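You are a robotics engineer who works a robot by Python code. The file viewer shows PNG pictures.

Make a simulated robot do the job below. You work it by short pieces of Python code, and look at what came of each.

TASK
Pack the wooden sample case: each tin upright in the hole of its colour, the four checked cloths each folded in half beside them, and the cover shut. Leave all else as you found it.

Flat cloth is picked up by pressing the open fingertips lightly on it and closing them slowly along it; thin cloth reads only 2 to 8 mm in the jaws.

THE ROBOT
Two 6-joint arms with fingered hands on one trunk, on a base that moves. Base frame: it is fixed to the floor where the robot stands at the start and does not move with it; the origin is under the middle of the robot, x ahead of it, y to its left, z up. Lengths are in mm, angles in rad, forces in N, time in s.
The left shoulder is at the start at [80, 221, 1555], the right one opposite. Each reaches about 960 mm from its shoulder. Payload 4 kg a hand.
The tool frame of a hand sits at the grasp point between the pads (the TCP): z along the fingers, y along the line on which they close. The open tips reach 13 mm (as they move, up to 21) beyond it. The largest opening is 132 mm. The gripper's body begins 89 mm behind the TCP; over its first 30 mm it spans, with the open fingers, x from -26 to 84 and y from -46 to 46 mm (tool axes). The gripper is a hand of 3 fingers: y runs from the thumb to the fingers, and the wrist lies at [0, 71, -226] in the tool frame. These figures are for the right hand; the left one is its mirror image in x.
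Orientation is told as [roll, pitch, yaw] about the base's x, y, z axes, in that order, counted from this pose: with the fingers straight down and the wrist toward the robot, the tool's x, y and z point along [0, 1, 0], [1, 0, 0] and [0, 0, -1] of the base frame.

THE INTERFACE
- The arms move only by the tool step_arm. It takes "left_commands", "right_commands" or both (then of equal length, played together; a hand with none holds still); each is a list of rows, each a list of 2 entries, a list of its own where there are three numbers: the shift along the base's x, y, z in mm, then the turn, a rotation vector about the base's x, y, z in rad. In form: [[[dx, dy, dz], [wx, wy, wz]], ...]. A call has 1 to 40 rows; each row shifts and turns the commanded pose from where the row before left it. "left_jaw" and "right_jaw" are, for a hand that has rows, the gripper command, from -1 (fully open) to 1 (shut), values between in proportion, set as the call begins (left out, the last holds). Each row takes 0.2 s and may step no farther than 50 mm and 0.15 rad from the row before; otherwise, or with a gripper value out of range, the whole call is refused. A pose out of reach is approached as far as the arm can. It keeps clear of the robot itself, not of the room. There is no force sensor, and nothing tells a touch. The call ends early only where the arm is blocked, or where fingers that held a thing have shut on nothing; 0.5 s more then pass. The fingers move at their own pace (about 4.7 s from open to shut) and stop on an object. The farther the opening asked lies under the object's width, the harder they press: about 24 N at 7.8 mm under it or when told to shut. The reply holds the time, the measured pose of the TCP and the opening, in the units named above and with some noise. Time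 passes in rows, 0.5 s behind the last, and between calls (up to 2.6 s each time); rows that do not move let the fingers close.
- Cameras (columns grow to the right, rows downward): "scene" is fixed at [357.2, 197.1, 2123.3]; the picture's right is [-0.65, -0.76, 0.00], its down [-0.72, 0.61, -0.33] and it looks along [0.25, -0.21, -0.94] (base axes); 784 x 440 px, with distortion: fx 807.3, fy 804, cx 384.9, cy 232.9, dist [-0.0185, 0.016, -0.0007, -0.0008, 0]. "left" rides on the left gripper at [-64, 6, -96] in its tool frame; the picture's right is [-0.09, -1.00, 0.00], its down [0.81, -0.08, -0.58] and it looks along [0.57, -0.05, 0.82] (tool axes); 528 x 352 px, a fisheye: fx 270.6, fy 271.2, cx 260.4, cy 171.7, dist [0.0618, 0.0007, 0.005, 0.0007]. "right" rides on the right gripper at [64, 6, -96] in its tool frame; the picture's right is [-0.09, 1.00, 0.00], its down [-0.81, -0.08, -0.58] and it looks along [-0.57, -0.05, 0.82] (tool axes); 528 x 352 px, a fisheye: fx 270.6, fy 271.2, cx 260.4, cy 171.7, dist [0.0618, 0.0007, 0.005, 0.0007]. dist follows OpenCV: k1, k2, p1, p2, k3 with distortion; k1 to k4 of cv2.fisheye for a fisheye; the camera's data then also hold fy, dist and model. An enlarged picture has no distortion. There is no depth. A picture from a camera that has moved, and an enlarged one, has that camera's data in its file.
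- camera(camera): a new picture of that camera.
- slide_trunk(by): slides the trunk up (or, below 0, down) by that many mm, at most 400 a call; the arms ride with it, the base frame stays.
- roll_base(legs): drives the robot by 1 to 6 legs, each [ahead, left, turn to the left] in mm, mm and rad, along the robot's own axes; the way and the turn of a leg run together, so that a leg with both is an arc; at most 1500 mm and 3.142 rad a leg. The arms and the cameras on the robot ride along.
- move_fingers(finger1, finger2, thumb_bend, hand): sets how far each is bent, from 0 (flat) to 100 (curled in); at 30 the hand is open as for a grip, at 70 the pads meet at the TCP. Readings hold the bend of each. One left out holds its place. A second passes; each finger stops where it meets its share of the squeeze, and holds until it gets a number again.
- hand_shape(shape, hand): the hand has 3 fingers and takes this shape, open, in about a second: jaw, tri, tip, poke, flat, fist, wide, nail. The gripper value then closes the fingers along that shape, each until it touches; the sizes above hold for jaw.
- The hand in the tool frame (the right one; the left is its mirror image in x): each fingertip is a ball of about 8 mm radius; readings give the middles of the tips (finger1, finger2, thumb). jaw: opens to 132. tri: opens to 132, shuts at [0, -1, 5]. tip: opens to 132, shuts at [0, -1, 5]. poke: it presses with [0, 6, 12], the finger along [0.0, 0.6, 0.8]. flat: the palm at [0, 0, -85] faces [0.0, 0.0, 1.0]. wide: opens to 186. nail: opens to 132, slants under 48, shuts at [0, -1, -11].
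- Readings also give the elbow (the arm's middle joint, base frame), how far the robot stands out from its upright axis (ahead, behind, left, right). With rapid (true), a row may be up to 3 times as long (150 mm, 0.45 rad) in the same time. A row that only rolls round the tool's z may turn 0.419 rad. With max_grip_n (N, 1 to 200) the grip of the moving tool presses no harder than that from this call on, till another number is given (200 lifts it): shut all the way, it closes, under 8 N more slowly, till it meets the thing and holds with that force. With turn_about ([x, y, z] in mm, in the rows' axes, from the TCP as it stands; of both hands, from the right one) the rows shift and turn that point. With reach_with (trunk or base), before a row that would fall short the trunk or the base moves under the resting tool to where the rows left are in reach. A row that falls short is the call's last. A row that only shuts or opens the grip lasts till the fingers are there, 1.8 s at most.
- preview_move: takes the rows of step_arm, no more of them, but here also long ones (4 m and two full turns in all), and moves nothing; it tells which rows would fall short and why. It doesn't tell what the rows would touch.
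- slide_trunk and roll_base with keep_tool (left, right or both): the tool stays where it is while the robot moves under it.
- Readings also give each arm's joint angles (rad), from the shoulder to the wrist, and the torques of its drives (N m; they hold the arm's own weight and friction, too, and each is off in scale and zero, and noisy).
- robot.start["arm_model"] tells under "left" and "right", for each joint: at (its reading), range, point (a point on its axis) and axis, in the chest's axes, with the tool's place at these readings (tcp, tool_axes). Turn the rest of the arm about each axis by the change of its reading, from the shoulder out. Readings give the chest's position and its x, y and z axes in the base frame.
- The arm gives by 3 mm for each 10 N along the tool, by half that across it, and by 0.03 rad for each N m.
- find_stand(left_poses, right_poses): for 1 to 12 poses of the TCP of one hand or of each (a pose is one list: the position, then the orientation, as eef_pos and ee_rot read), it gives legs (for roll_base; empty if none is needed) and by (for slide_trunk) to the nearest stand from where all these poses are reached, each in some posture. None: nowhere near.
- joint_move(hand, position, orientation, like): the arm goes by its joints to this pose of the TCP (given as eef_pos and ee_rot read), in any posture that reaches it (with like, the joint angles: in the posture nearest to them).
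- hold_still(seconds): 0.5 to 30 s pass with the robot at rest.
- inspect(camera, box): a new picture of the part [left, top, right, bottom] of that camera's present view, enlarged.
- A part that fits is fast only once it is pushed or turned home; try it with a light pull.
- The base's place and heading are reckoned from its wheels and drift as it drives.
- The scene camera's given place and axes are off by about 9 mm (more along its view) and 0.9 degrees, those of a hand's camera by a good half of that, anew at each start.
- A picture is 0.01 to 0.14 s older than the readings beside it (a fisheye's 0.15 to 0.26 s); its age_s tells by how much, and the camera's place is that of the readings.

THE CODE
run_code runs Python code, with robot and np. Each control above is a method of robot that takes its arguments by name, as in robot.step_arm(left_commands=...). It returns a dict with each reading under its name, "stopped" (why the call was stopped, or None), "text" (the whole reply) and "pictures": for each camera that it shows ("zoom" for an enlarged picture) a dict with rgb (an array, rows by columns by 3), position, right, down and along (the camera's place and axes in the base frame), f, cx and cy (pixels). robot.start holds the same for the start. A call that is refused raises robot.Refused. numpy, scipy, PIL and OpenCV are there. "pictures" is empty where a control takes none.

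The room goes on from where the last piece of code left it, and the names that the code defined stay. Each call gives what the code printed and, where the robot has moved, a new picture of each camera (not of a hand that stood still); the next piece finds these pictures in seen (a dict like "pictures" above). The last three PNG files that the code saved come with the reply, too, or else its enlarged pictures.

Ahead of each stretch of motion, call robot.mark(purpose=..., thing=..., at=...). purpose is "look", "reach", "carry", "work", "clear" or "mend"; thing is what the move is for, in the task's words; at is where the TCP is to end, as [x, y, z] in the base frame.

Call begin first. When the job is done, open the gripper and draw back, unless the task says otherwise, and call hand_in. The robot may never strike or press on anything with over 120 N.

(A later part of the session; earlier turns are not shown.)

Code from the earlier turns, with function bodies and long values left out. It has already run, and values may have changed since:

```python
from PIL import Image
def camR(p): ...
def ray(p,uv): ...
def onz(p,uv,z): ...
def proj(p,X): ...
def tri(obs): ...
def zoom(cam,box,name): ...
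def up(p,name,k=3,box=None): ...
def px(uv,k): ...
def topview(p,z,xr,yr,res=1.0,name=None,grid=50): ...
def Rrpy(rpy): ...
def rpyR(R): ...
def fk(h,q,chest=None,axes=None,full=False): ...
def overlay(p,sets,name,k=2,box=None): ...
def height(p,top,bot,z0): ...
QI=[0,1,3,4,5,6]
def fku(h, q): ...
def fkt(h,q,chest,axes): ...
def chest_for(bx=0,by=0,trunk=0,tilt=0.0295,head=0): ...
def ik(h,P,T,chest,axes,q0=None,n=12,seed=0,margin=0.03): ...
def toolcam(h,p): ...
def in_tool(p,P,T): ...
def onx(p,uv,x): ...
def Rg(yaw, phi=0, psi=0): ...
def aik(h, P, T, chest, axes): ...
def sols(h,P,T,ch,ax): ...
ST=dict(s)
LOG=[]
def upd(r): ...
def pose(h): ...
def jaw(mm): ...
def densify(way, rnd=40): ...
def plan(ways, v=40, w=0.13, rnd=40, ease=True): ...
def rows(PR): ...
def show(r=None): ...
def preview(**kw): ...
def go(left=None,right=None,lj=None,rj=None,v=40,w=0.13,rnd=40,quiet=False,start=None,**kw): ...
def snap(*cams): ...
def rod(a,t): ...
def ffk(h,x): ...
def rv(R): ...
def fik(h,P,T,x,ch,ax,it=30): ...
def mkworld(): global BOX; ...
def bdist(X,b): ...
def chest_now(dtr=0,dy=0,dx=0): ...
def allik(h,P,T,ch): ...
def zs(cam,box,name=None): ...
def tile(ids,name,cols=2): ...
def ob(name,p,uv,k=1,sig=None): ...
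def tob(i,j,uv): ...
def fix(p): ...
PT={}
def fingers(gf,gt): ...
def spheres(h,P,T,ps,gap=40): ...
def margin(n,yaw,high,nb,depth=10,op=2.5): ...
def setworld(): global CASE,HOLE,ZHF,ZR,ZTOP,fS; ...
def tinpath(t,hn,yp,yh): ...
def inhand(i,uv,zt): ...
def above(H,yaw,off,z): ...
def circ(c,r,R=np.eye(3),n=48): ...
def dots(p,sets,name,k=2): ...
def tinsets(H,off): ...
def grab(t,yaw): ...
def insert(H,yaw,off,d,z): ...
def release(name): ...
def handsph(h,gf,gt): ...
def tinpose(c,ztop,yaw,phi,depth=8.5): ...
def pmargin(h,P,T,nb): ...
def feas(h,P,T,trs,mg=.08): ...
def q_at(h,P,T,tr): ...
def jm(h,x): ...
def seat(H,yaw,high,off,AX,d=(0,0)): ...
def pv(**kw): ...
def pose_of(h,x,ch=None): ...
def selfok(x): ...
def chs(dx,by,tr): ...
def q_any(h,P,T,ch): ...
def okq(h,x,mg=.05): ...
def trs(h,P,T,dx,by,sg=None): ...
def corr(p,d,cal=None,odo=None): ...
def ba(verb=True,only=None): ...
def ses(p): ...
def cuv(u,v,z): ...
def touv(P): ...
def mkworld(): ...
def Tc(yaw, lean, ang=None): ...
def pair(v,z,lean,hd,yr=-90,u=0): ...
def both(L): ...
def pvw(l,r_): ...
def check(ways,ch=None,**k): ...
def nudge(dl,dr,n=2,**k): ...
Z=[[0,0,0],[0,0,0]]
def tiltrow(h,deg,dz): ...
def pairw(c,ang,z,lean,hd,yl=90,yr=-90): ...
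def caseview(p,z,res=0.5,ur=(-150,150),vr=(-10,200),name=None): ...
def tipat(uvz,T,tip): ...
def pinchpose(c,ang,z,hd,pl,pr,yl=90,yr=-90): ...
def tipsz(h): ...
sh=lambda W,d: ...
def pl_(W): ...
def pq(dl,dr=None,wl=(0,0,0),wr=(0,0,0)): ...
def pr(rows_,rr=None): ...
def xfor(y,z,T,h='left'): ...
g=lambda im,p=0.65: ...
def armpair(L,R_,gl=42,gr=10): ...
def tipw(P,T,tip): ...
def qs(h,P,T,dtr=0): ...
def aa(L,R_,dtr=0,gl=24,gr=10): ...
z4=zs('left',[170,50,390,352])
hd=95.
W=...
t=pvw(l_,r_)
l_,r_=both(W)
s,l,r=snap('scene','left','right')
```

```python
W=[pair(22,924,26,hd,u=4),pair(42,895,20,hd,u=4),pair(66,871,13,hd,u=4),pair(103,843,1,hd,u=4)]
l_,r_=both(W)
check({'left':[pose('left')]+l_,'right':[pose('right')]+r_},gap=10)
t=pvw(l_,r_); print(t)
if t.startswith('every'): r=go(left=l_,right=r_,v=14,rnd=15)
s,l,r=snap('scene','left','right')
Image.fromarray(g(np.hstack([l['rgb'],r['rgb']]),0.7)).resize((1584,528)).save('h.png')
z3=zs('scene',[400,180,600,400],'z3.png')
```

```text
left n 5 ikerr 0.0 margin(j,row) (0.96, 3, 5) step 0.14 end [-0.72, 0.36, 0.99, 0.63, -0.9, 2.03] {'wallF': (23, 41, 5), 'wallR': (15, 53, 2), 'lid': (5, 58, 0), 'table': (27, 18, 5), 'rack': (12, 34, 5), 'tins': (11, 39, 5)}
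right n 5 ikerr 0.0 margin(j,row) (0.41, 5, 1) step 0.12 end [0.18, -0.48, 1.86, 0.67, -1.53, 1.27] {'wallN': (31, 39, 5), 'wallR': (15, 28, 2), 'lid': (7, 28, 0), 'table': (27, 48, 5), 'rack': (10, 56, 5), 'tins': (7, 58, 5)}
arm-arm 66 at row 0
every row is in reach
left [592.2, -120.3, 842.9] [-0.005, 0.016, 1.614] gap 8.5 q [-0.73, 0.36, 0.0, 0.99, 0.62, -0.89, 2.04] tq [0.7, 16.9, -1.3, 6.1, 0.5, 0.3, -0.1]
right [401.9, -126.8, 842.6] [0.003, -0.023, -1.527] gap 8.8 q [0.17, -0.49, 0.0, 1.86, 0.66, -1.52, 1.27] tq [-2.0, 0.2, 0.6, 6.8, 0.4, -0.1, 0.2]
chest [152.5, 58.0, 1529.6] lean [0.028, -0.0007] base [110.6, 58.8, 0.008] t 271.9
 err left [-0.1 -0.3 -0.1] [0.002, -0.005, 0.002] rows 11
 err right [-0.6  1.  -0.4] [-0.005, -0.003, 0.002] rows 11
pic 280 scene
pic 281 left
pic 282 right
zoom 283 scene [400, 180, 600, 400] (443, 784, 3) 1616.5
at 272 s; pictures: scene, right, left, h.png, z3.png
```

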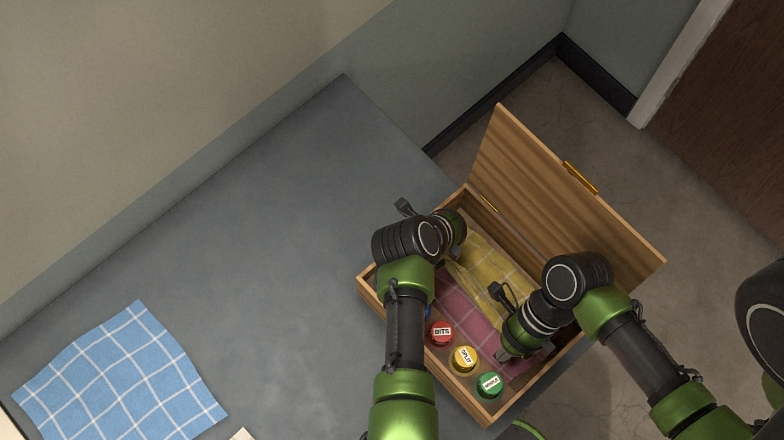

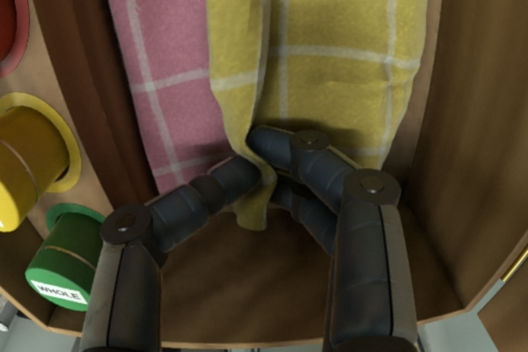

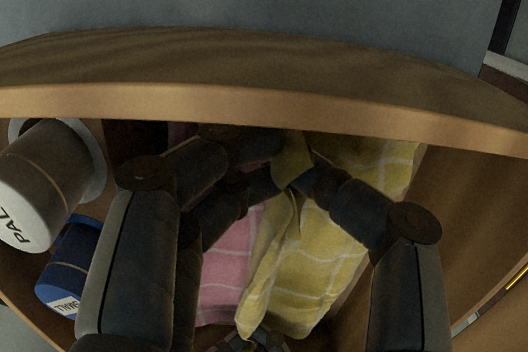

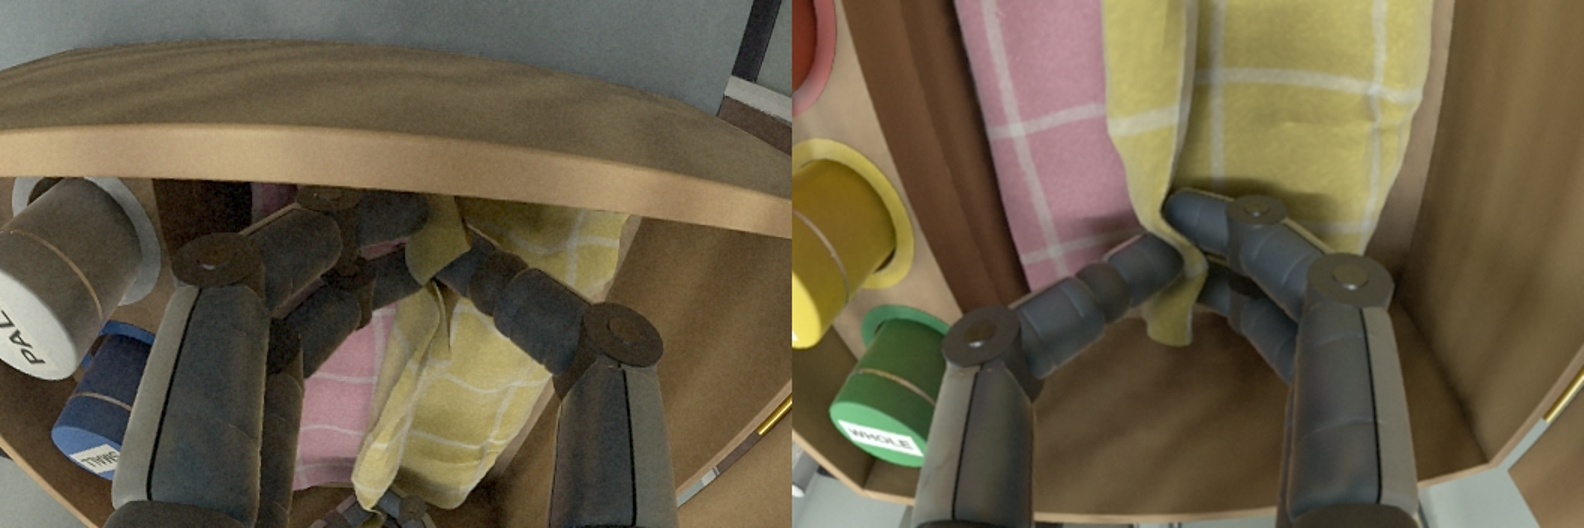

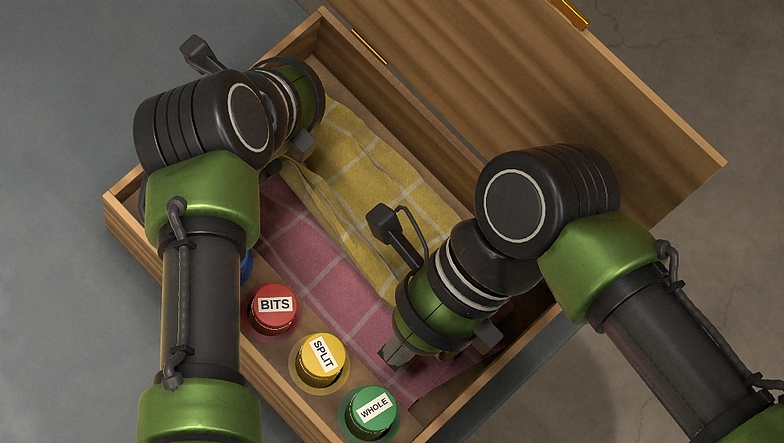

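```python
z1=zs('right',[290,0,470,200]); z2=zs('left',[240,130,450,352])
Image.fromarray(np.hstack([g(z1['rgb'],0.7),g(z2['rgb'],0.55)])).resize((1584,792),Image.BICUBIC).save('z1.png')
z3=zs('scene',[460,225,550,320],'z3.png')
Image.fromarray(np.hstack([caseview(LOG[i],818) for i in (281,282,283)])).save('t.png')
```

```text
zoom 284 right [290, 0, 470, 200] (528, 528, 3) 528.2
zoom 285 left [240, 130, 450, 352] (528, 528, 3) 491.8
zoom 286 scene [460, 225, 550, 320] (443, 784, 3) 3745.8
at 272 s; pictures: z1.png, z3.png, t.png
```

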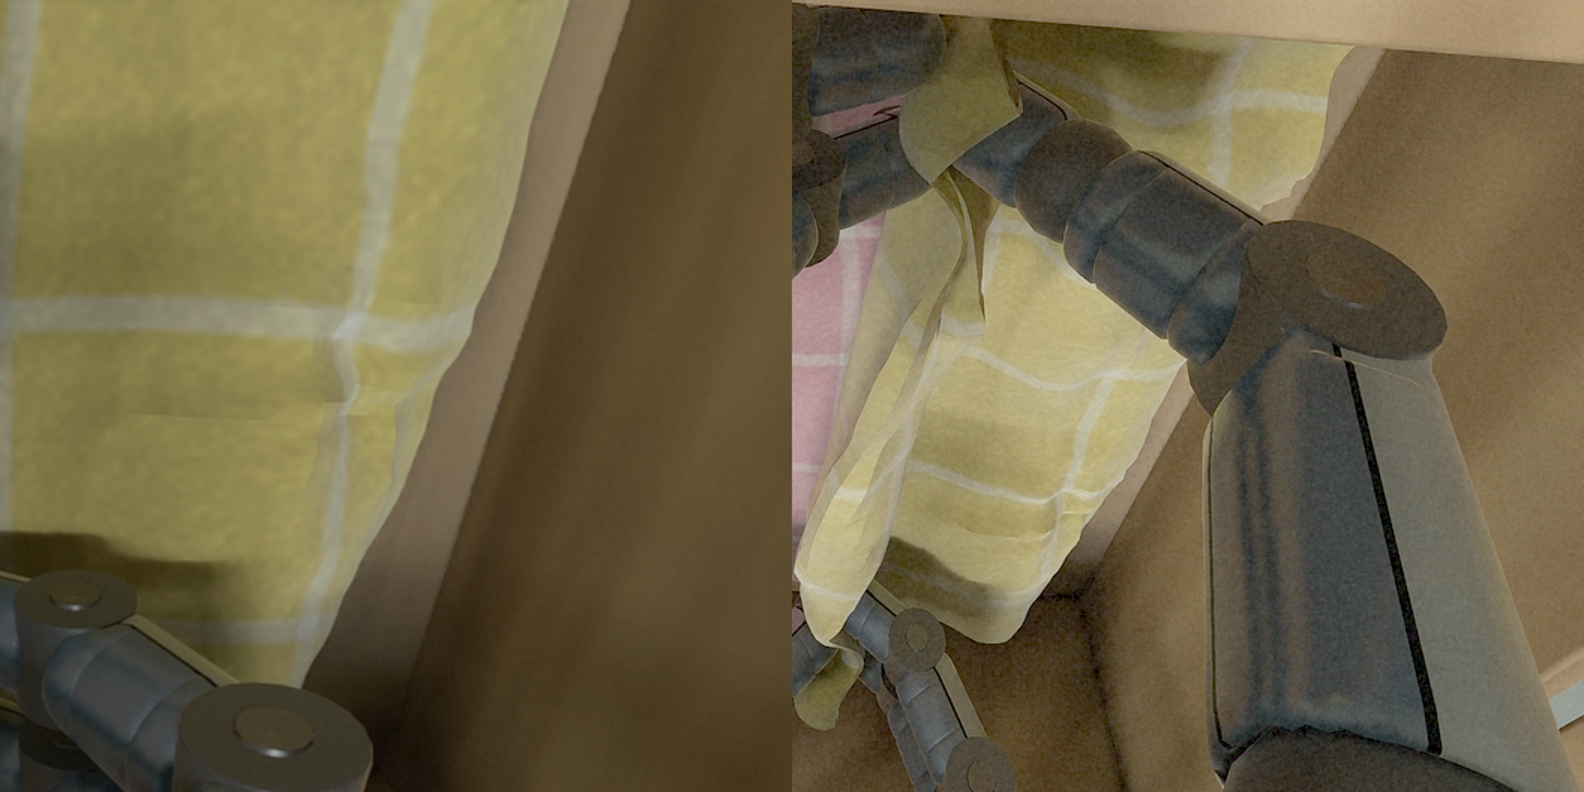

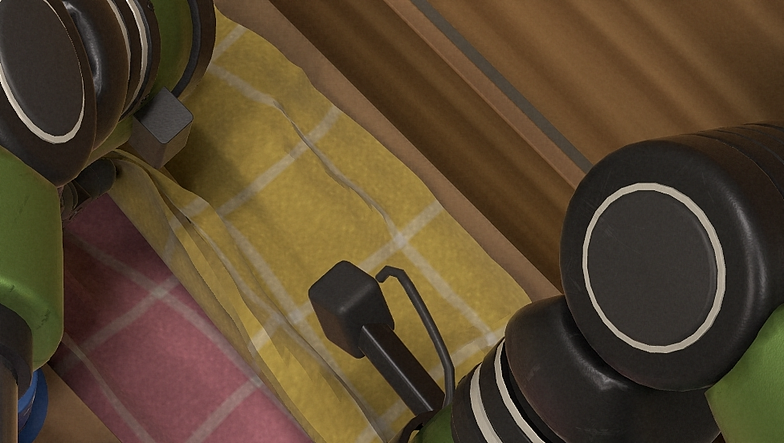

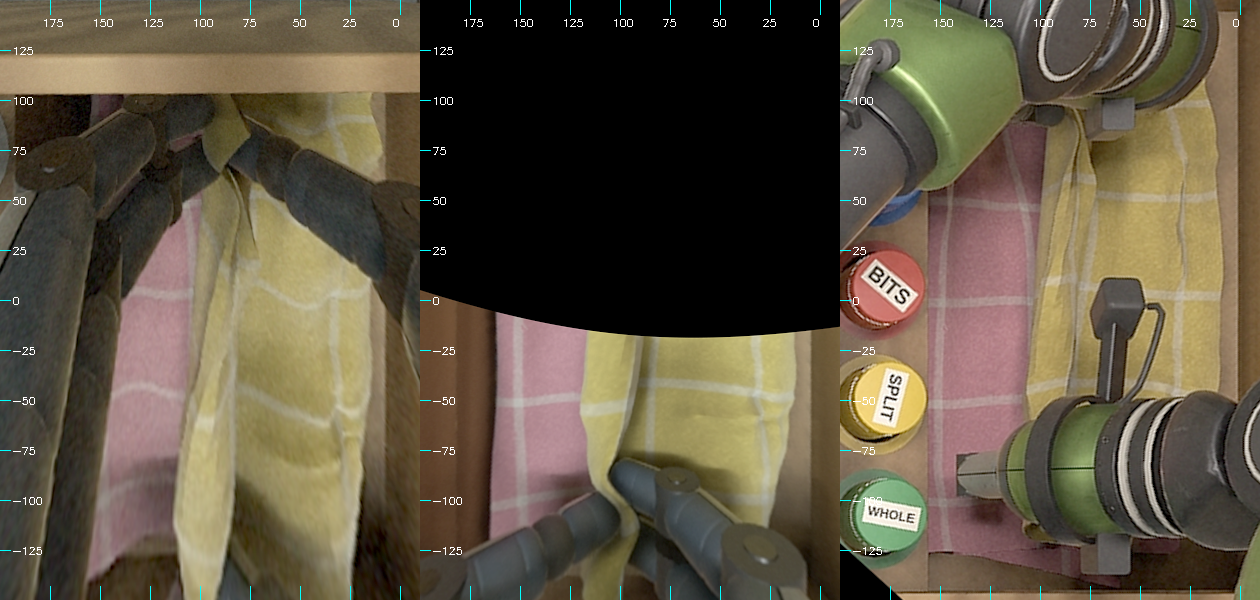

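```python
W=[pair(105,853,0,hd,u=4),pair(113,868,-1,hd,u=4)]
l_,r_=both(W)
check({'left':[pose('left')]+l_,'right':[pose('right')]+r_},gap=10)
r=go(left=l_,right=r_,v=9,rnd=8)
s,l,r=snap('scene','left','right')
Image.fromarray(g(np.hstack([l['rgb'],r['rgb']]),0.7)).resize((1584,528)).save('h.png')
z1=zs('right',[270,0,450,200]); z2=zs('left',[220,130,430,352])
Image.fromarray(np.hstack([g(z1['rgb'],0.7),g(z2['rgb'],0.55)])).resize((1584,792),Image.BICUBIC).save('z1.png')
```

```text
left n 1 ikerr 0.0 margin(j,row) (0.88, 6, 1) step 0.13 end [-0.72, 0.32, 1.13, 0.55, -1.0, 2.12] {'wallF': (23, 39, 0), 'table': (26, 18, 0), 'rack': (13, 34, 0), 'tins': (10, 36, 1)}
right n 1 ikerr 0.0 margin(j,row) (0.43, 5, 1) step 0.08 end [0.17, -0.5, 1.94, 0.7, -1.58, 1.31] {'wallN': (30, 41, 0), 'lid': (13, 11, 0), 'table': (26, 48, 0), 'rack': (9, 56, 0), 'tins': (6, 58, 0)}
arm-arm 67 at row 1
left [591.6, -109.3, 867.7] [0.0, -0.017, 1.613] gap 8.5 q [-0.72, 0.32, 0.0, 1.13, 0.55, -1.0, 2.12] tq [1.1, 16.2, -1.5, 5.8, 0.7, 0.4, -0.2]
right [402.5, -118.0, 868.0] [-0.003, 0.018, -1.525] gap 8.8 q [0.17, -0.5, 0.0, 1.94, 0.7, -1.59, 1.31] tq [-1.9, 0.6, 0.0, 6.4, 0.2, 0.2, 0.0]
chest [152.5, 58.0, 1529.6] lean [0.028, -0.0006] base [110.6, 58.8, 0.008] t 274.1
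 err left [-0.3  0.7 -0.3] [-0.0, -0.0, 0.001] rows 5
 err right [ 0.4 -0.1  0. ] [0.0, 0.003, 0.004] rows 5
pic 287 scene
pic 288 left
pic 289 right
zoom 290 right [270, 0, 450, 200] (528, 528, 3) 550.0
zoom 291 left [220, 130, 430, 352] (528, 528, 3) 509.3
at 274 s; pictures: scene, right, left, h.png, z1.png
```

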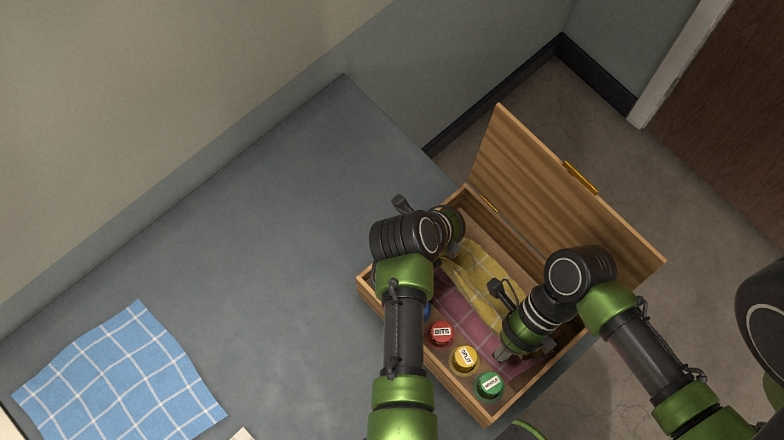

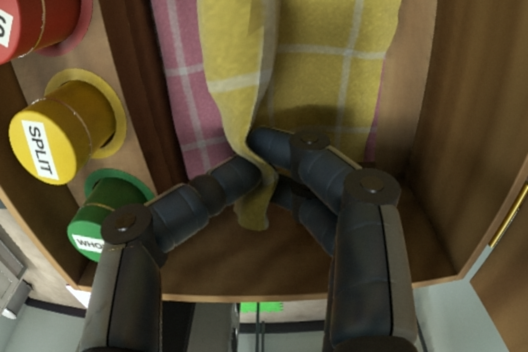

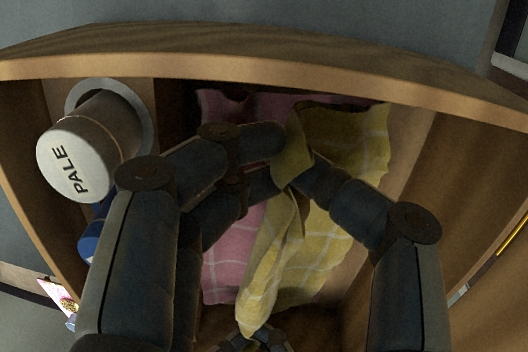

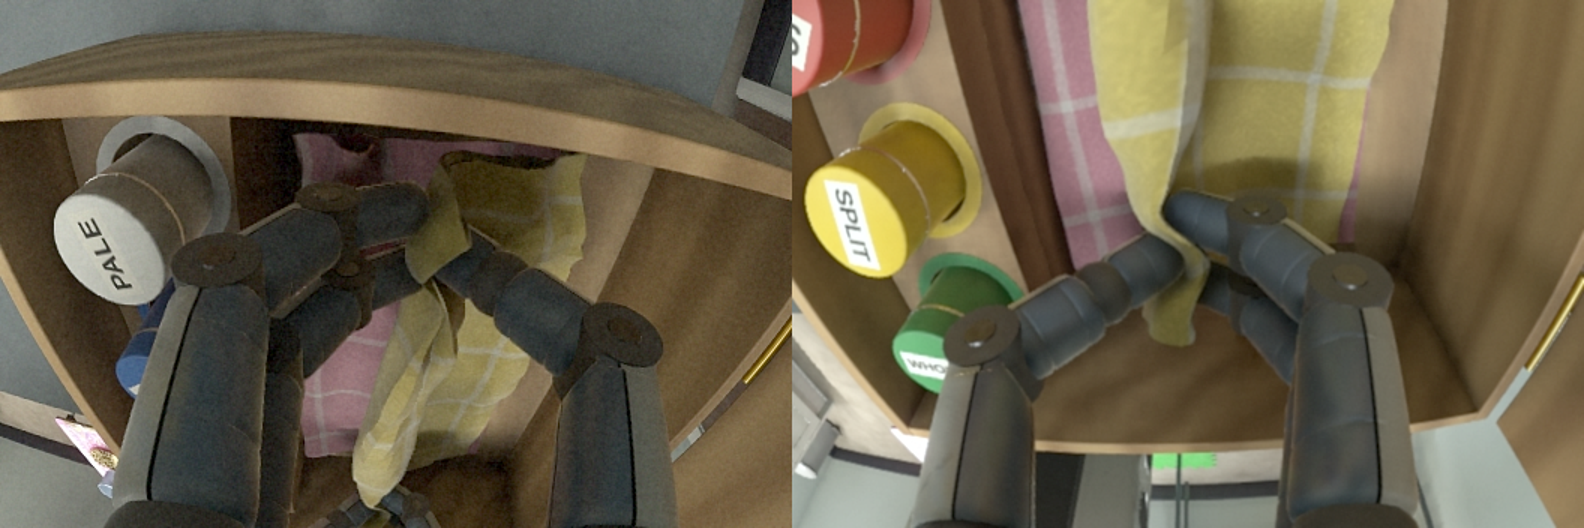

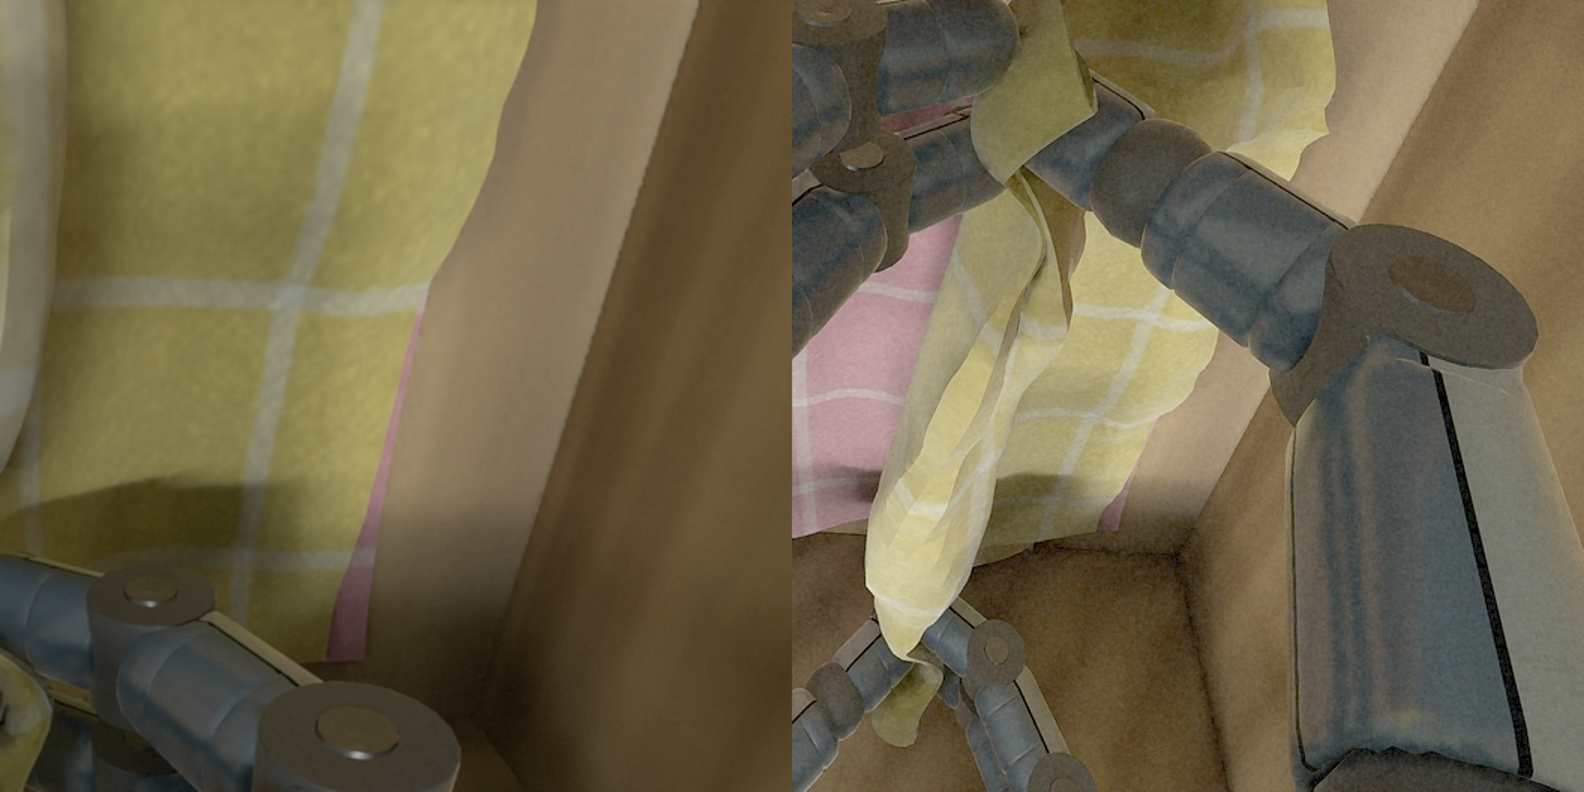

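```python
robot.mark(purpose='clear',thing='yellow checked cloth',at=[float(x) for x in cuv(hd+4,126,910)])
r=upd(robot.step_arm(left_commands=[Z],right_commands=[Z],left_jaw=jaw(27),right_jaw=jaw(27)))
l2,r2=both([pair(114,874,-1,hd,u=4),pair(120,886,-1,hd,u=4),pair(126,912,0,hd,u=4)])
r=go(left=l2,right=r2,v=12,rnd=8)
s,l,r=snap('scene','left','right')
Image.fromarray(g(np.hstack([l['rgb'],r['rgb']]),0.7)).resize((1584,528)).save('h.png')
z=zs('scene',[400,180,600,400],'z.png')
Image.fromarray(np.hstack([caseview(LOG[i],824) for i in (-3,-2,-1)])).save('t.png')
```

```text
left [591.3, -96.6, 911.5] [0.0, -0.002, 1.608] gap 27.2 q [-0.7, 0.27, 0.0, 1.33, 0.54, -1.13, 2.18] tq [0.7, 14.8, -1.3, 5.7, 0.6, 0.1, -0.0]
right [401.7, -104.6, 911.7] [0.0, 0.011, -1.534] gap 27.6 q [0.09, -0.54, 0.0, 2.09, 0.7, -1.62, 1.45] tq [-2.3, 0.2, 0.4, 7.5, 0.4, 0.2, 0.2]
chest [152.4, 58.1, 1529.6] lean [0.028, -0.0006] base [110.6, 58.8, 0.008] t 276.6
 err left [-0.1  0.4 -0.5] [0.002, 0.0, -0.004] rows 5
 err right [ 0.2  0.3 -0.3] [0.011, 0.0, -0.005] rows 5
pic 292 scene
pic 293 left
pic 294 right
zoom 295 scene [400, 180, 600, 400] (443, 784, 3) 1616.5
at 277 s; pictures: scene, right, left, h.png, z.png, t.png
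```

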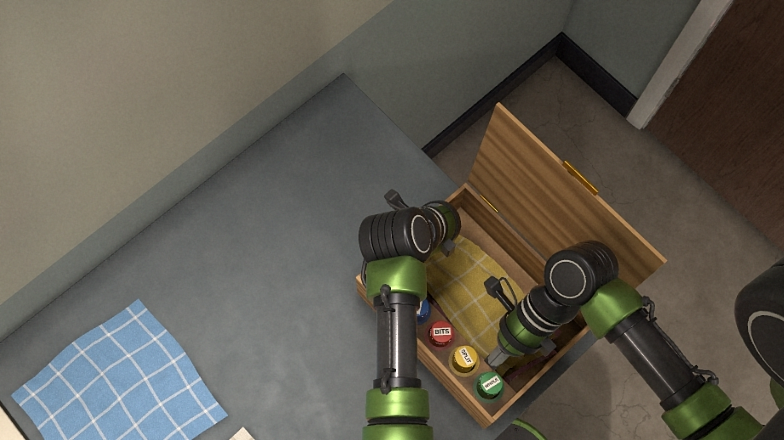

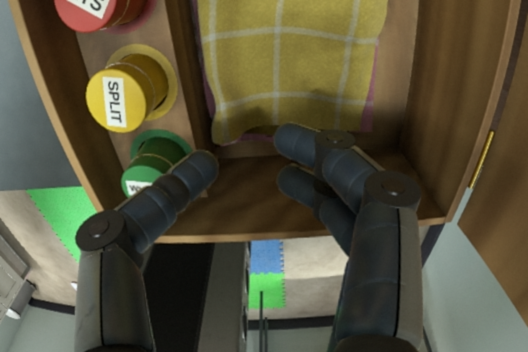

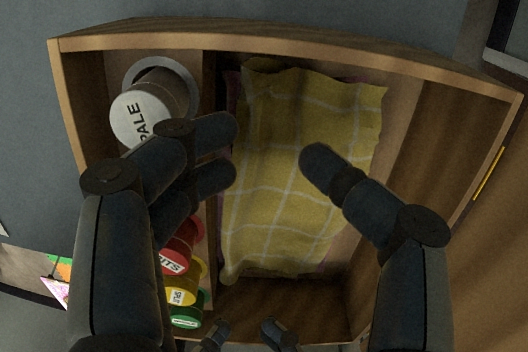

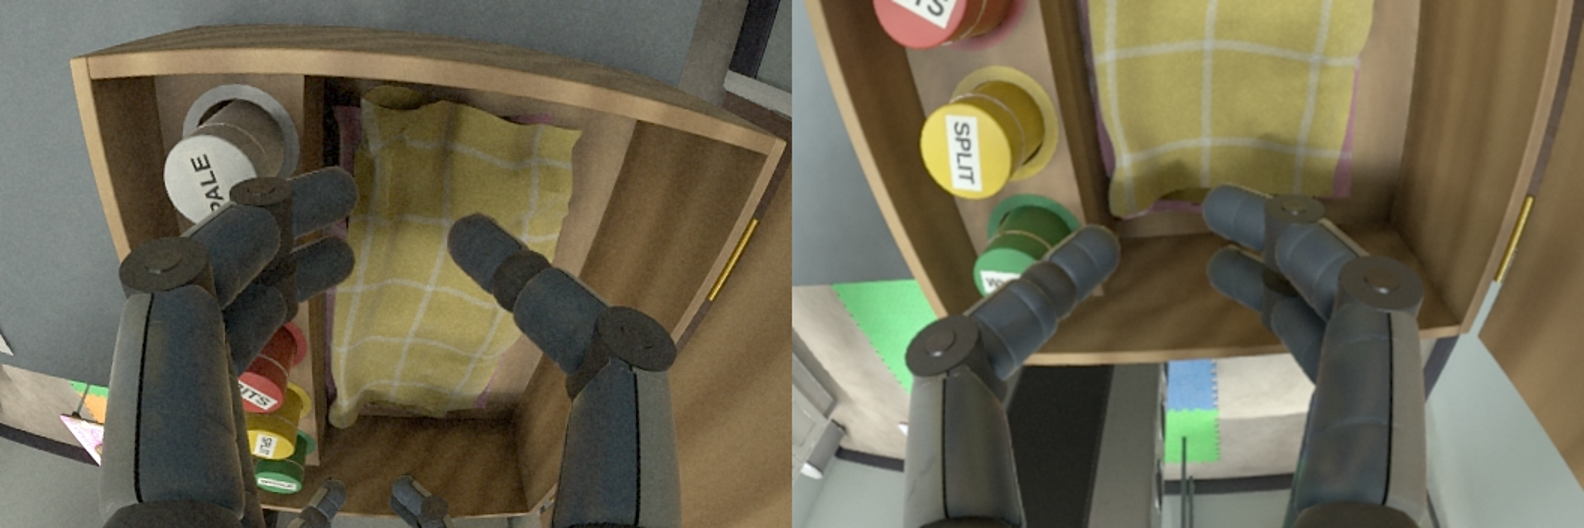

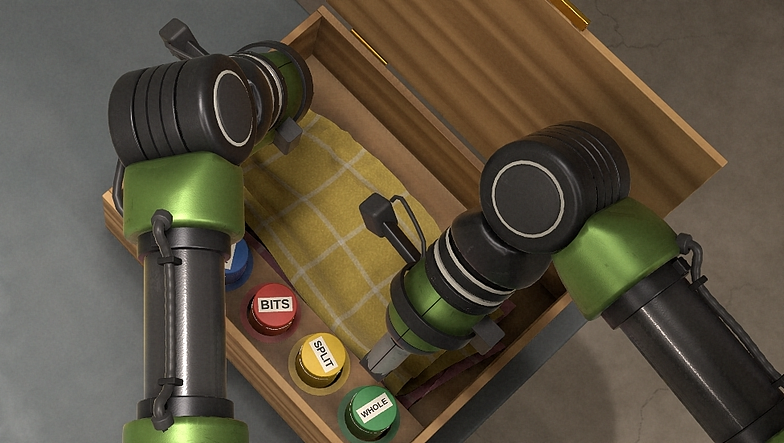

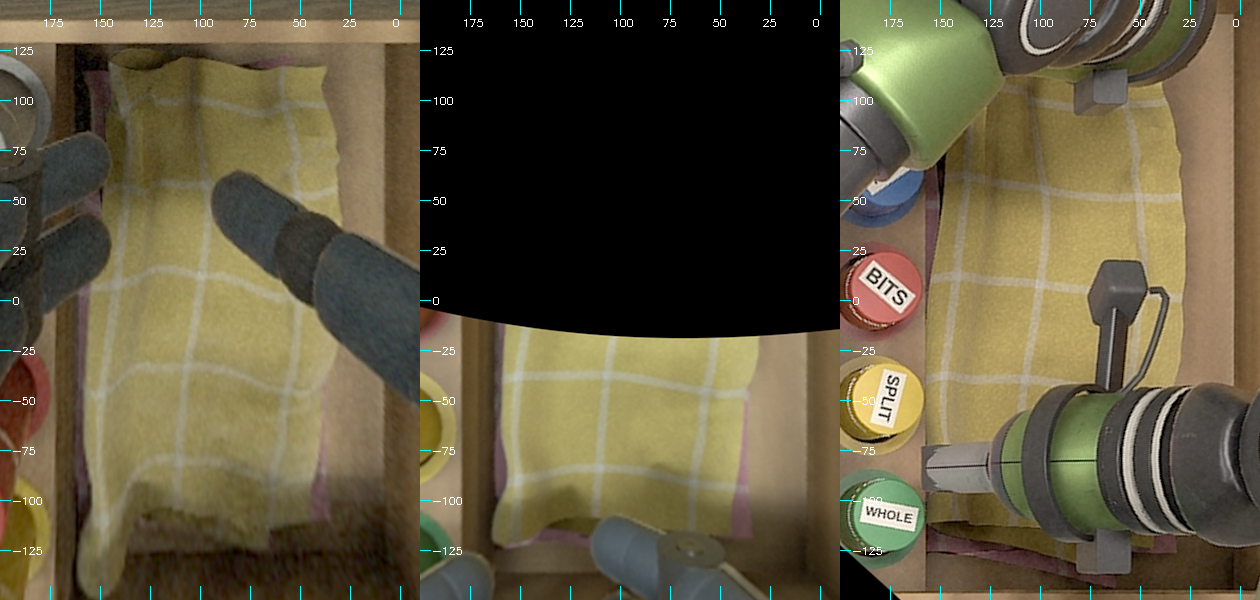

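```python
print(BOX)
def ev(L,R_,dtr=0,dy=0,dx=0,x0=None,gap=50,extra=None):
    ch=chest_now(dtr,dy,dx); S={}; out=''
    for h,(P,T) in(('left',L),('right',R_)):
        xs=np.array(ST[h+'_joint angles'])[QI] if x0 is None else x0[h]
        x,e,ps=fik(h,P,T,xs,*ch,it=80); S[h]=spheres(h,P,T,ps,gap)
        cl={n:round(float((bdist(S[h][:18,:3],b)-S[h][:18,3]).min())) for n,b in BOX.items()}
        out+=' %s %s e%.0f elb%s %s'%(h[0],x.round(2).tolist(),e,ps[2].round().astype(int).tolist(),{k:v for k,v in cl.items() if v<35})
    a,b=S['left'],S['right']; D=np.linalg.norm(a[:,None,:3]-b[None,:,:3],axis=2)-a[:,None,3]-b[None,:,3]
    return out+' aa %.0f'%D.min()
print('A white')
for dy in (0,100,170,210):
    for dtr in (0,-80):
        print(dy,dtr,ev(*pairw((460,411),0,810,0,97),dtr=dtr,dy=dy))
print('A blue')
for dy in (0,100,170,210):
    for dtr in (-160,-230):
        print(dy,dtr,ev(*pairw((740,423),0,810,0,97),dtr=dtr,dy=dy))
```

```text
{'wallN': (array([ 343.93, -120.62,  852.11]), array([  3.5 , 119.64,  48.46]), array([[ 1.  , -0.04,  0.  ],
       [ 0.04,  1.  ,  0.  ],
       [ 0.  ,  0.  ,  1.  ]])), 'wallF': (array([ 642.05, -108.26,  852.11]), array([  3.5 , 119.64,  48.46]), array([[ 1.  , -0.04,  0.  ],
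       [ 0.04,  1.  ,  0.  ],
       [ 0.  ,  0.  ,  1.  ]])), 'wallL': (array([488.18,   1.61, 852.11]), array([152.69,   3.5 ,  48.46]), array([[ 1.  , -0.04,  0.  ],
       [ 0.04,  1.  ,  0.  ],
       [ 0.  ,  0.  ,  1.  ]])), 'wallR': (array([ 497.8 , -230.48,  852.11]), array([152.69,   3.5 ,  48.46]), array([[ 1.  , -0.04,  0.  ],
       [ 0.04,  1.  ,  0.  ],
       [ 0.  ,  0.  ,  1.  ]])), 'lid': (array([ 498.75, -253.45, 1022.64]), array([152.69,   4.  , 120.  ]), array([[ 1.  , -0.04,  0.  ],
       [ 0.04,  0.99, -0.1 ],
       [ 0.  ,  0.1 ,  1.  ]])), 'table': (array([650.  , 400.  , 783.65]), array([345., 655.,  20.]), array([[1., 0., 0.],
       [0., 1., 0.],
       [0., 0., 1.]])), 'room': (array([1021.96,    2.05, 1200.  ]), array([  50., 1500., 1200.]), array([[ 1.  , -0.04,  0.  ],
       [ 0.04,  1.  ,  0.  ],
       [ 0.  ,  0.  ,  1.  ]])), 'rack': (array([489.62, -33.01, 833.  ]), array([145.69,  31.14,  29.5 ]), array([[ 1.  , -0.04,  0.  ],
       [ 0.04,  1.  ,  0.  ],
       [ 0.  ,  0.  ,  1.  ]])), 'tins': (array([489.73, -35.65, 870.  ]), array([128.,  18.,  27.]), array([[ 1.  , -0.04,  0.  ],
       [ 0.04,  1.  ,  0.  ],
       [ 0.  ,  0.  ,  1.  ]]))}
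A white
0 0  l [0.53, 0.08, 1.26, 0.6, -1.71, 1.0] e0 elb[281, 315, 1156] {} r [-1.29, 0.59, 0.47, 0.4, -0.41, 2.54] e0 elb[291, 70, 1236] {} aa -18
0 -80  l [0.53, 0.04, 1.56, 0.64, -1.91, 1.14] e0 elb[263, 306, 1073] {} r [-1.29, 0.42, 1.02, 0.22, -0.77, 2.75] e0 elb[274, 19, 1120] {} aa -64
100 0  l [0.29, -0.03, 1.39, 0.67, -1.58, 1.2] e0 elb[247, 387, 1151] {} r [-1.22, 0.19, 1.12, 0.33, -0.66, 2.6] e0 elb[259, 39, 1165] {} aa 6
100 -80  l [0.29, -0.07, 1.68, 0.69, -1.76, 1.35] e0 elb[229, 383, 1071] {} r [-1.22, 0.13, 1.43, 0.25, -0.9, 2.7] e0 elb[250, 18, 1080] {} aa -21
170 0  l [0.09, -0.07, 1.43, 0.7, -1.46, 1.35] e0 elb[234, 451, 1151] {} r [-1.16, -0.0, 1.35, 0.36, -0.72, 2.53] e0 elb[238, 42, 1152] {} aa 38
170 -80  l [0.09, -0.11, 1.71, 0.7, -1.64, 1.5] e0 elb[216, 449, 1071] {} r [-1.16, -0.05, 1.64, 0.29, -0.95, 2.63] e0 elb[228, 26, 1071] {} aa 19
210 0  l [-0.03, -0.07, 1.44, 0.71, -1.38, 1.44] e0 elb[233, 489, 1151] {} r [-1.11, -0.1, 1.45, 0.4, -0.74, 2.46] e0 elb[223, 48, 1151] {} aa 59
210 -80  l [-0.03, -0.11, 1.72, 0.7, -1.56, 1.59] e0 elb[215, 490, 1071] {} r [-1.11, -0.15, 1.74, 0.33, -0.96, 2.58] e0 elb[213, 32, 1071] {} aa 37
A blue
0 -160  l [0.33, 1.14, 0.03, 0.67, -1.39, 1.0] e6 elb[540, 389, 1188] {'room': 25} r [-0.88, 0.94, 0.37, 0.53, -0.8, 2.19] e21 elb[447, 108, 1220] {} aa 23
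0 -230  l [0.33, 0.88, 0.7, 0.68, -1.77, 1.3] e0 elb[514, 382, 1079] {'room': 25} r [-0.88, 0.96, 0.54, 0.5, -0.97, 2.27] e0 elb[430, 91, 1107] {} aa -27
100 -160  l [0.18, 0.8, 0.65, 0.69, -1.57, 1.33] e0 elb[510, 433, 1125] {'room': 25} r [-0.77, 0.63, 0.94, 0.53, -1.09, 2.2] e0 elb[400, 113, 1081] {} aa 14
100 -230  l [0.18, 0.76, 0.93, 0.7, -1.75, 1.49] e0 elb[499, 431, 1044] {'room': 25} r [-0.77, 0.62, 1.15, 0.48, -1.27, 2.31] e0 elb[397, 113, 1010] {} aa -5
170 -160  l [0.07, 0.75, 0.74, 0.7, -1.53, 1.45] e0 elb[502, 470, 1111] {'room': 25} r [-0.68, 0.46, 1.21, 0.54, -1.22, 2.18] e0 elb[376, 135, 1045] {} aa 32
170 -230  l [0.07, 0.72, 0.99, 0.71, -1.7, 1.59] e0 elb[494, 469, 1034] {'room': 25} r [-0.68, 0.48, 1.39, 0.51, -1.39, 2.28] e0 elb[379, 139, 979] {} aa 7
210 -160  l [0.0, 0.74, 0.76, 0.7, -1.5, 1.5] e0 elb[500, 491, 1108] {'room': 25} r [-0.62, 0.39, 1.33, 0.56, -1.29, 2.14] e0 elb[364, 151, 1031] {} aa 44
210 -230  l [0.0, 0.72, 1.0, 0.7, -1.67, 1.64] e0 elb[493, 491, 1032] {'room': 25} r [-0.62, 0.42, 1.49, 0.54, -1.45, 2.25] e0 elb[369, 157, 966] {} aa 18
at 277 s; pictures: none, as the robot has not moved
```

```python
def ev2(c,yl,yr,dtr,dy=0,dx=0,z=810,hd_=97):
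    L=(np.array([c[0],c[1]+hd_,z]),Rg(yl)); R_=(np.array([c[0],c[1]-hd_,z]),Rg(yr))
    x0={'left':np.array([0.4,.3,1.3,0.0,-0.8,0.3]) if yl==180 else np.array([0.3,.3,1.3,0,-1.8,0]), 'right':np.array([-.8,.3,1.3,0.6,-1.6,1.0]) if yr==0 else np.array([-.8,.3,1.3,-0.6,-1.0,-2.0])}
    if yl==180: x0['left']=np.array([0.4,.3,1.3,0.3,-0.9,2.6])
    return ev(L,R_,dtr=dtr,dy=dy,dx=dx,x0=x0)
for name,c,dts in (('white',(460,411),(0,-60,-120)),('blue',(740,423),(-200,-280))):
    for yr in (0,180):
        for dtr in dts:
            print(name,'yr',yr,dtr,ev2(c,180,yr,dtr))
```

```text
white yr 0 0  l [0.92, -0.21, 1.55, 0.69, -0.98, 1.93] e0 elb[197, 248, 1154] {} r [-0.99, 0.82, 0.1, 0.54, -1.35, 0.75] e27 elb[370, 59, 1254] {} aa 71
white yr 0 -60  l [0.92, -0.24, 1.77, 0.63, -1.12, 2.05] e0 elb[187, 236, 1096] {} r [-0.99, 0.66, 0.58, 0.55, -1.63, 0.91] e0 elb[365, 54, 1190] {} aa 71
white yr 0 -120  l [0.92, -0.26, 1.95, 0.59, -1.26, 2.16] e0 elb[183, 233, 1036] {} r [-0.99, 0.56, 0.93, 0.57, -1.85, 1.05] e0 elb[348, 31, 1106] {} aa 71
white yr 180 0  l [0.92, -0.21, 1.55, 0.69, -0.98, 1.93] e0 elb[197, 248, 1154] {} r [-1.22, 0.48, 0.67, -0.81, -1.04, -1.53] e0 elb[294, 34, 1211] {} aa 34
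white yr 180 -60  l [0.92, -0.24, 1.77, 0.63, -1.12, 2.05] e0 elb[187, 236, 1096] {} r [-1.22, 0.38, 1.03, -0.73, -1.22, -1.72] e0 elb[281, 2, 1132] {} aa 26
white yr 180 -120  l [0.92, -0.26, 1.95, 0.59, -1.26, 2.16] e0 elb[183, 233, 1036] {} r [-1.22, 0.34, 1.26, -0.69, -1.37, -1.85] e0 elb[275, -9, 1066] {} aa 24
blue yr 0 -200  l [0.49, 0.37, 1.47, 0.34, -1.2, 2.63] e0 elb[368, 360, 988] {} r [-0.69, 1.18, 0.1, 0.37, -1.78, 0.65] e90 elb[486, 55, 1161] {} aa 71
blue yr 0 -280  l [0.49, 0.43, 1.62, 0.32, -1.4, 2.71] e0 elb[383, 369, 918] {} r [-0.69, 1.23, 0.2, 0.41, -1.87, 0.71] e60 elb[490, 60, 1098] {} aa 71
blue yr 180 -200  l [0.49, 0.37, 1.47, 0.34, -1.2, 2.63] e0 elb[368, 360, 988] {} r [-0.82, 1.02, 0.32, -0.66, -0.91, -2.01] e0 elb[453, 88, 1158] {} aa 78
blue yr 180 -280  l [0.49, 0.43, 1.62, 0.32, -1.4, 2.71] e0 elb[383, 369, 918] {} r [-0.82, 0.91, 0.77, -0.55, -1.2, -2.24] e0 elb[436, 73, 1042] {} aa 80
at 277 s; pictures: none, as the robot has not moved
```

```python
Image.fromarray(np.vstack([np.hstack([g(LOG[i]['rgb'],0.75) for i in (177,200)]),np.hstack([g(LOG[i]['rgb'],0.75) for i in (273,199)])])).resize((1584,1056),Image.BICUBIC).save('z1.png')
print({k:(np.round(v,0).tolist() if hasattr(v,'__len__') else v) for k,v in PT.items()} if isinstance(PT,dict) else PT)
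Image.fromarray(np.hstack([g(robot.start['pictures'][c]['rgb'],0.75) for c in ('left','right')])).resize((1584,528),Image.BICUBIC).save('z2.png')
Image.fromarray(robot.start['pictures']['scene']['rgb']).save('z3.png')
```

```text
{'cbFL': [864.0, 550.0, 804.0], 'cbNL': [612.0, 547.0, 805.0], 'cbNR': [616.0, 298.0, 805.0], 'cpFL': [590.0, 271.0, 804.0], 'cpFR': [593.0, 22.0, 804.0], 'cpNL': [341.0, 270.0, 804.0], 'cwFL': [577.0, 539.0, 804.0], 'cwFR': [586.0, 291.0, 805.0], 'cwNR': [335.0, 284.0, 805.0], 'cyFR': [881.0, 37.0, 806.0], 'cyNL': [621.0, 279.0, 804.0], 'cyNR': [629.0, 30.0, 805.0], 'hb': [544.0, -33.0, 863.0], 'hgA': [618.0, -231.0, 901.0], 'hgB': [578.0, -233.0, 902.0], 'hr': [490.0, -36.0, 863.0], 'hw': [600.0, -31.0, 863.0], 'kFLb': [640.0, 12.0, 804.0], 'kFLt': [640.0, 12.0, 900.0], 'kFRb': [649.0, -228.0, 803.0], 'kFRi': [643.0, -221.0, 901.0], 'kFRt': [650.0, -228.0, 900.0], 'tb': [871.0, -189.0, 857.0], 'tg': [936.0, -67.0, 857.0], 'tr': [714.0, -59.0, 857.0], 'tw': [765.0, -194.0, 857.0], 'ty': [930.0, 181.0, 857.0], 'cbFR': [868.0, 301.0, 801.0], 'cyFL': [872.0, 286.0, 804.0], 'tW': [811.0, -181.0, 857.0], 'hg': [379.0, -40.0, 863.0], 'hy': [435.0, -38.0, 863.0], 'sb': [544.0, -35.0, 896.0], 'sr': [489.0, -36.0, 897.0], 'sw': [599.0, -32.0, 897.0], 'sy': [436.0, -39.0, 896.0]}
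at 277 s; pictures: z1.png, z2.png, z3.png
```

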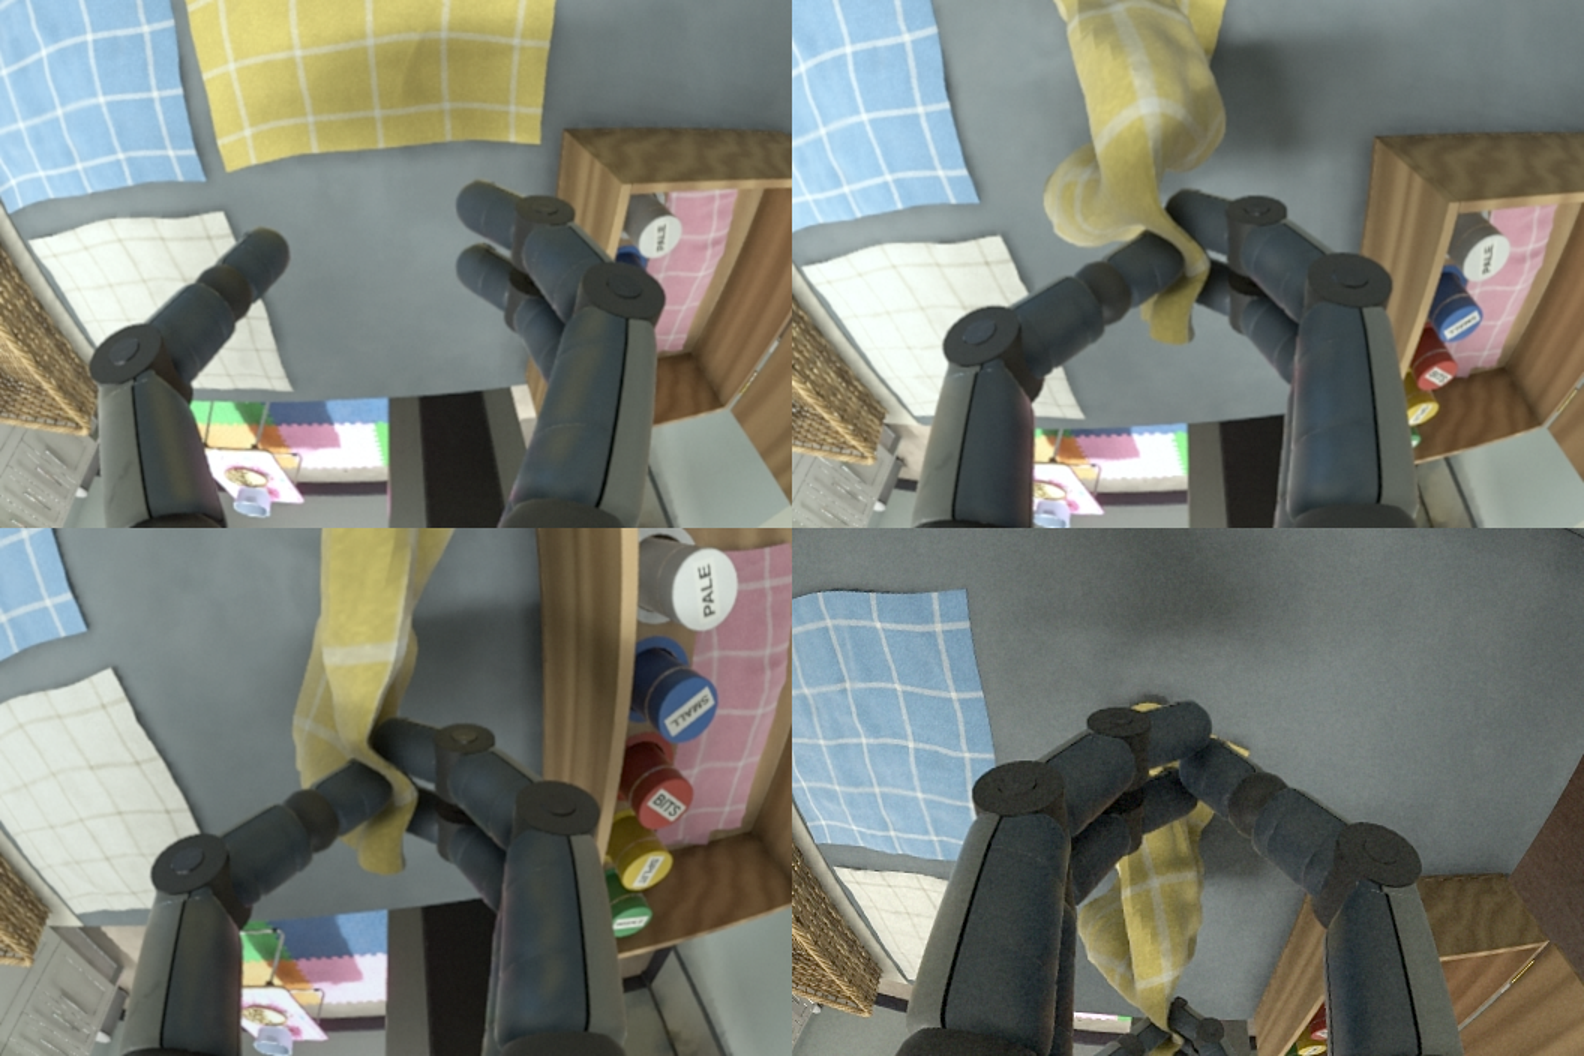

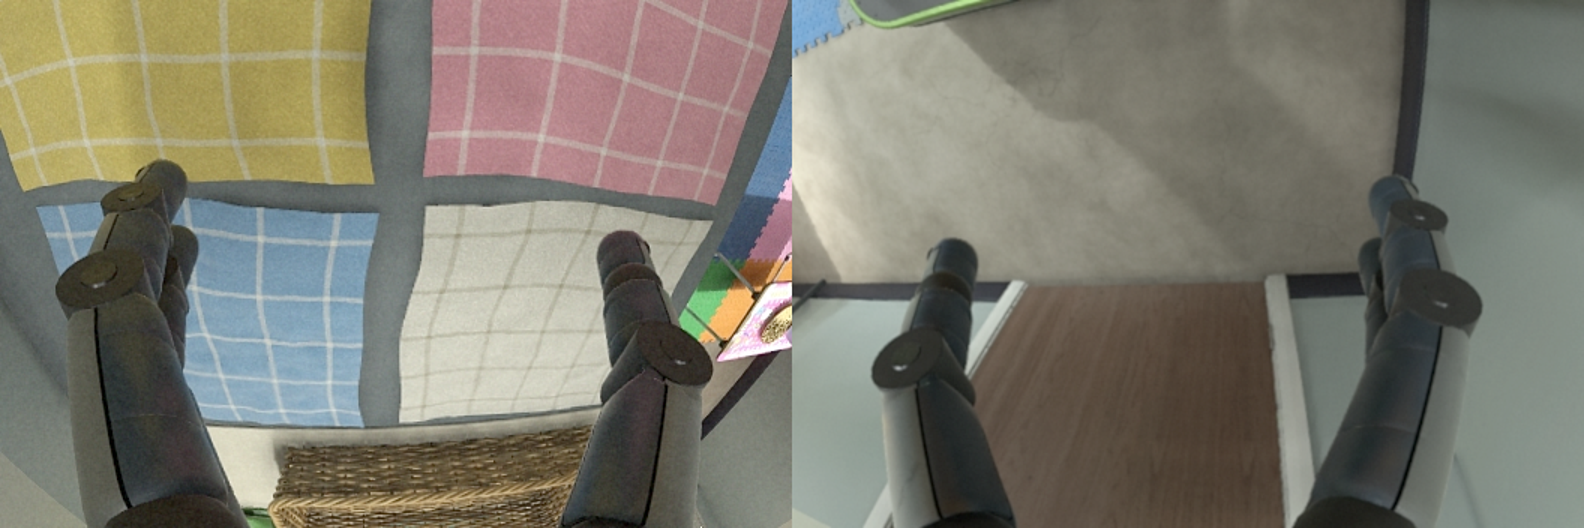

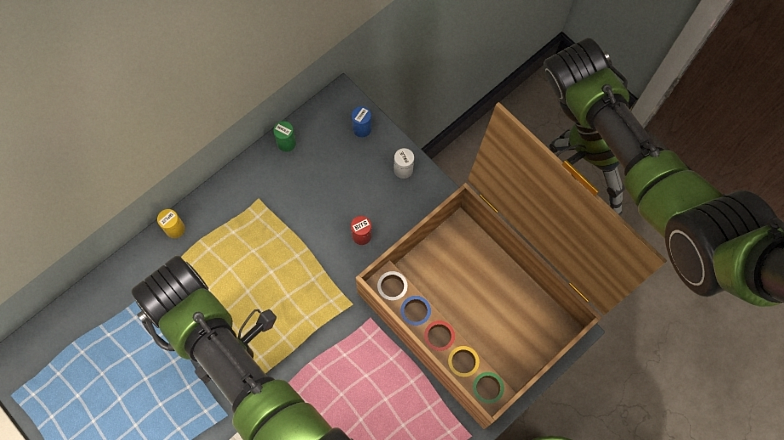

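```python
DY=195
def shf(W,dy=0,dtr=0): return [(p-np.array([0,dy,0])-np.array(ST['chest axes'])[2]*dtr,T) for p,T in W]
wc=(458,408); wang=1.5
W=[pair(135,965,4,hd,u=4),pairw((465,120),wang,975,0,97),pairw((wc[0],wc[1]-DY),wang,880,0,97)]
l_,r_=both(W)
check({'left':[pose('left')]+l_,'right':[pose('right')]+r_},gap=50)
W2=[pairw((wc[0],wc[1]-DY),wang,z,0,97) for z in (809,880,950)]+[pairw((470,130),wang,1030,0,95),pair(190,1036,0,hd),pair(95,1030,10,hd)]
l2,r2=both(W2)
print(pvw(l_+l2,r_+r2))
check({'left':l_[-1:]+l2,'right':r_[-1:]+r2},gap=50)
```

```text
left n 11 ikerr 0.0 margin(j,row) (0.43, 5, 8) step 0.15 end [0.02, -0.12, 1.7, 0.7, -1.55, 1.56] {'wallF': (27, 19, 0), 'rack': (37, 18, 0), 'tins': (9, 18, 0)}
right n 11 ikerr 0.1 margin(j,row) (0.3, 3, 3) step 0.20 end [-1.13, -0.12, 1.68, 0.34, -0.94, 2.55] {'wallN': (35, 19, 0), 'lid': (34, 11, 0), 'rack': (37, 48, 0), 'tins': (10, 48, 0)}
arm-arm 39 at row 11
every row is in reach
left n 15 ikerr 0.0 margin(j,row) (0.28, 5, 7) step 0.14 end [-0.7, 0.26, 1.64, 0.62, -1.28, 2.3] {'table': (13, 18, 2)}
right n 15 ikerr 0.1 margin(j,row) (0.1, 3, 14) step 0.20 end [0.03, -0.54, 2.46, 0.55, -1.88, 1.68] {'table': (13, 18, 2)}
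arm-arm 17 at row 5
at 277 s; pictures: scene
```

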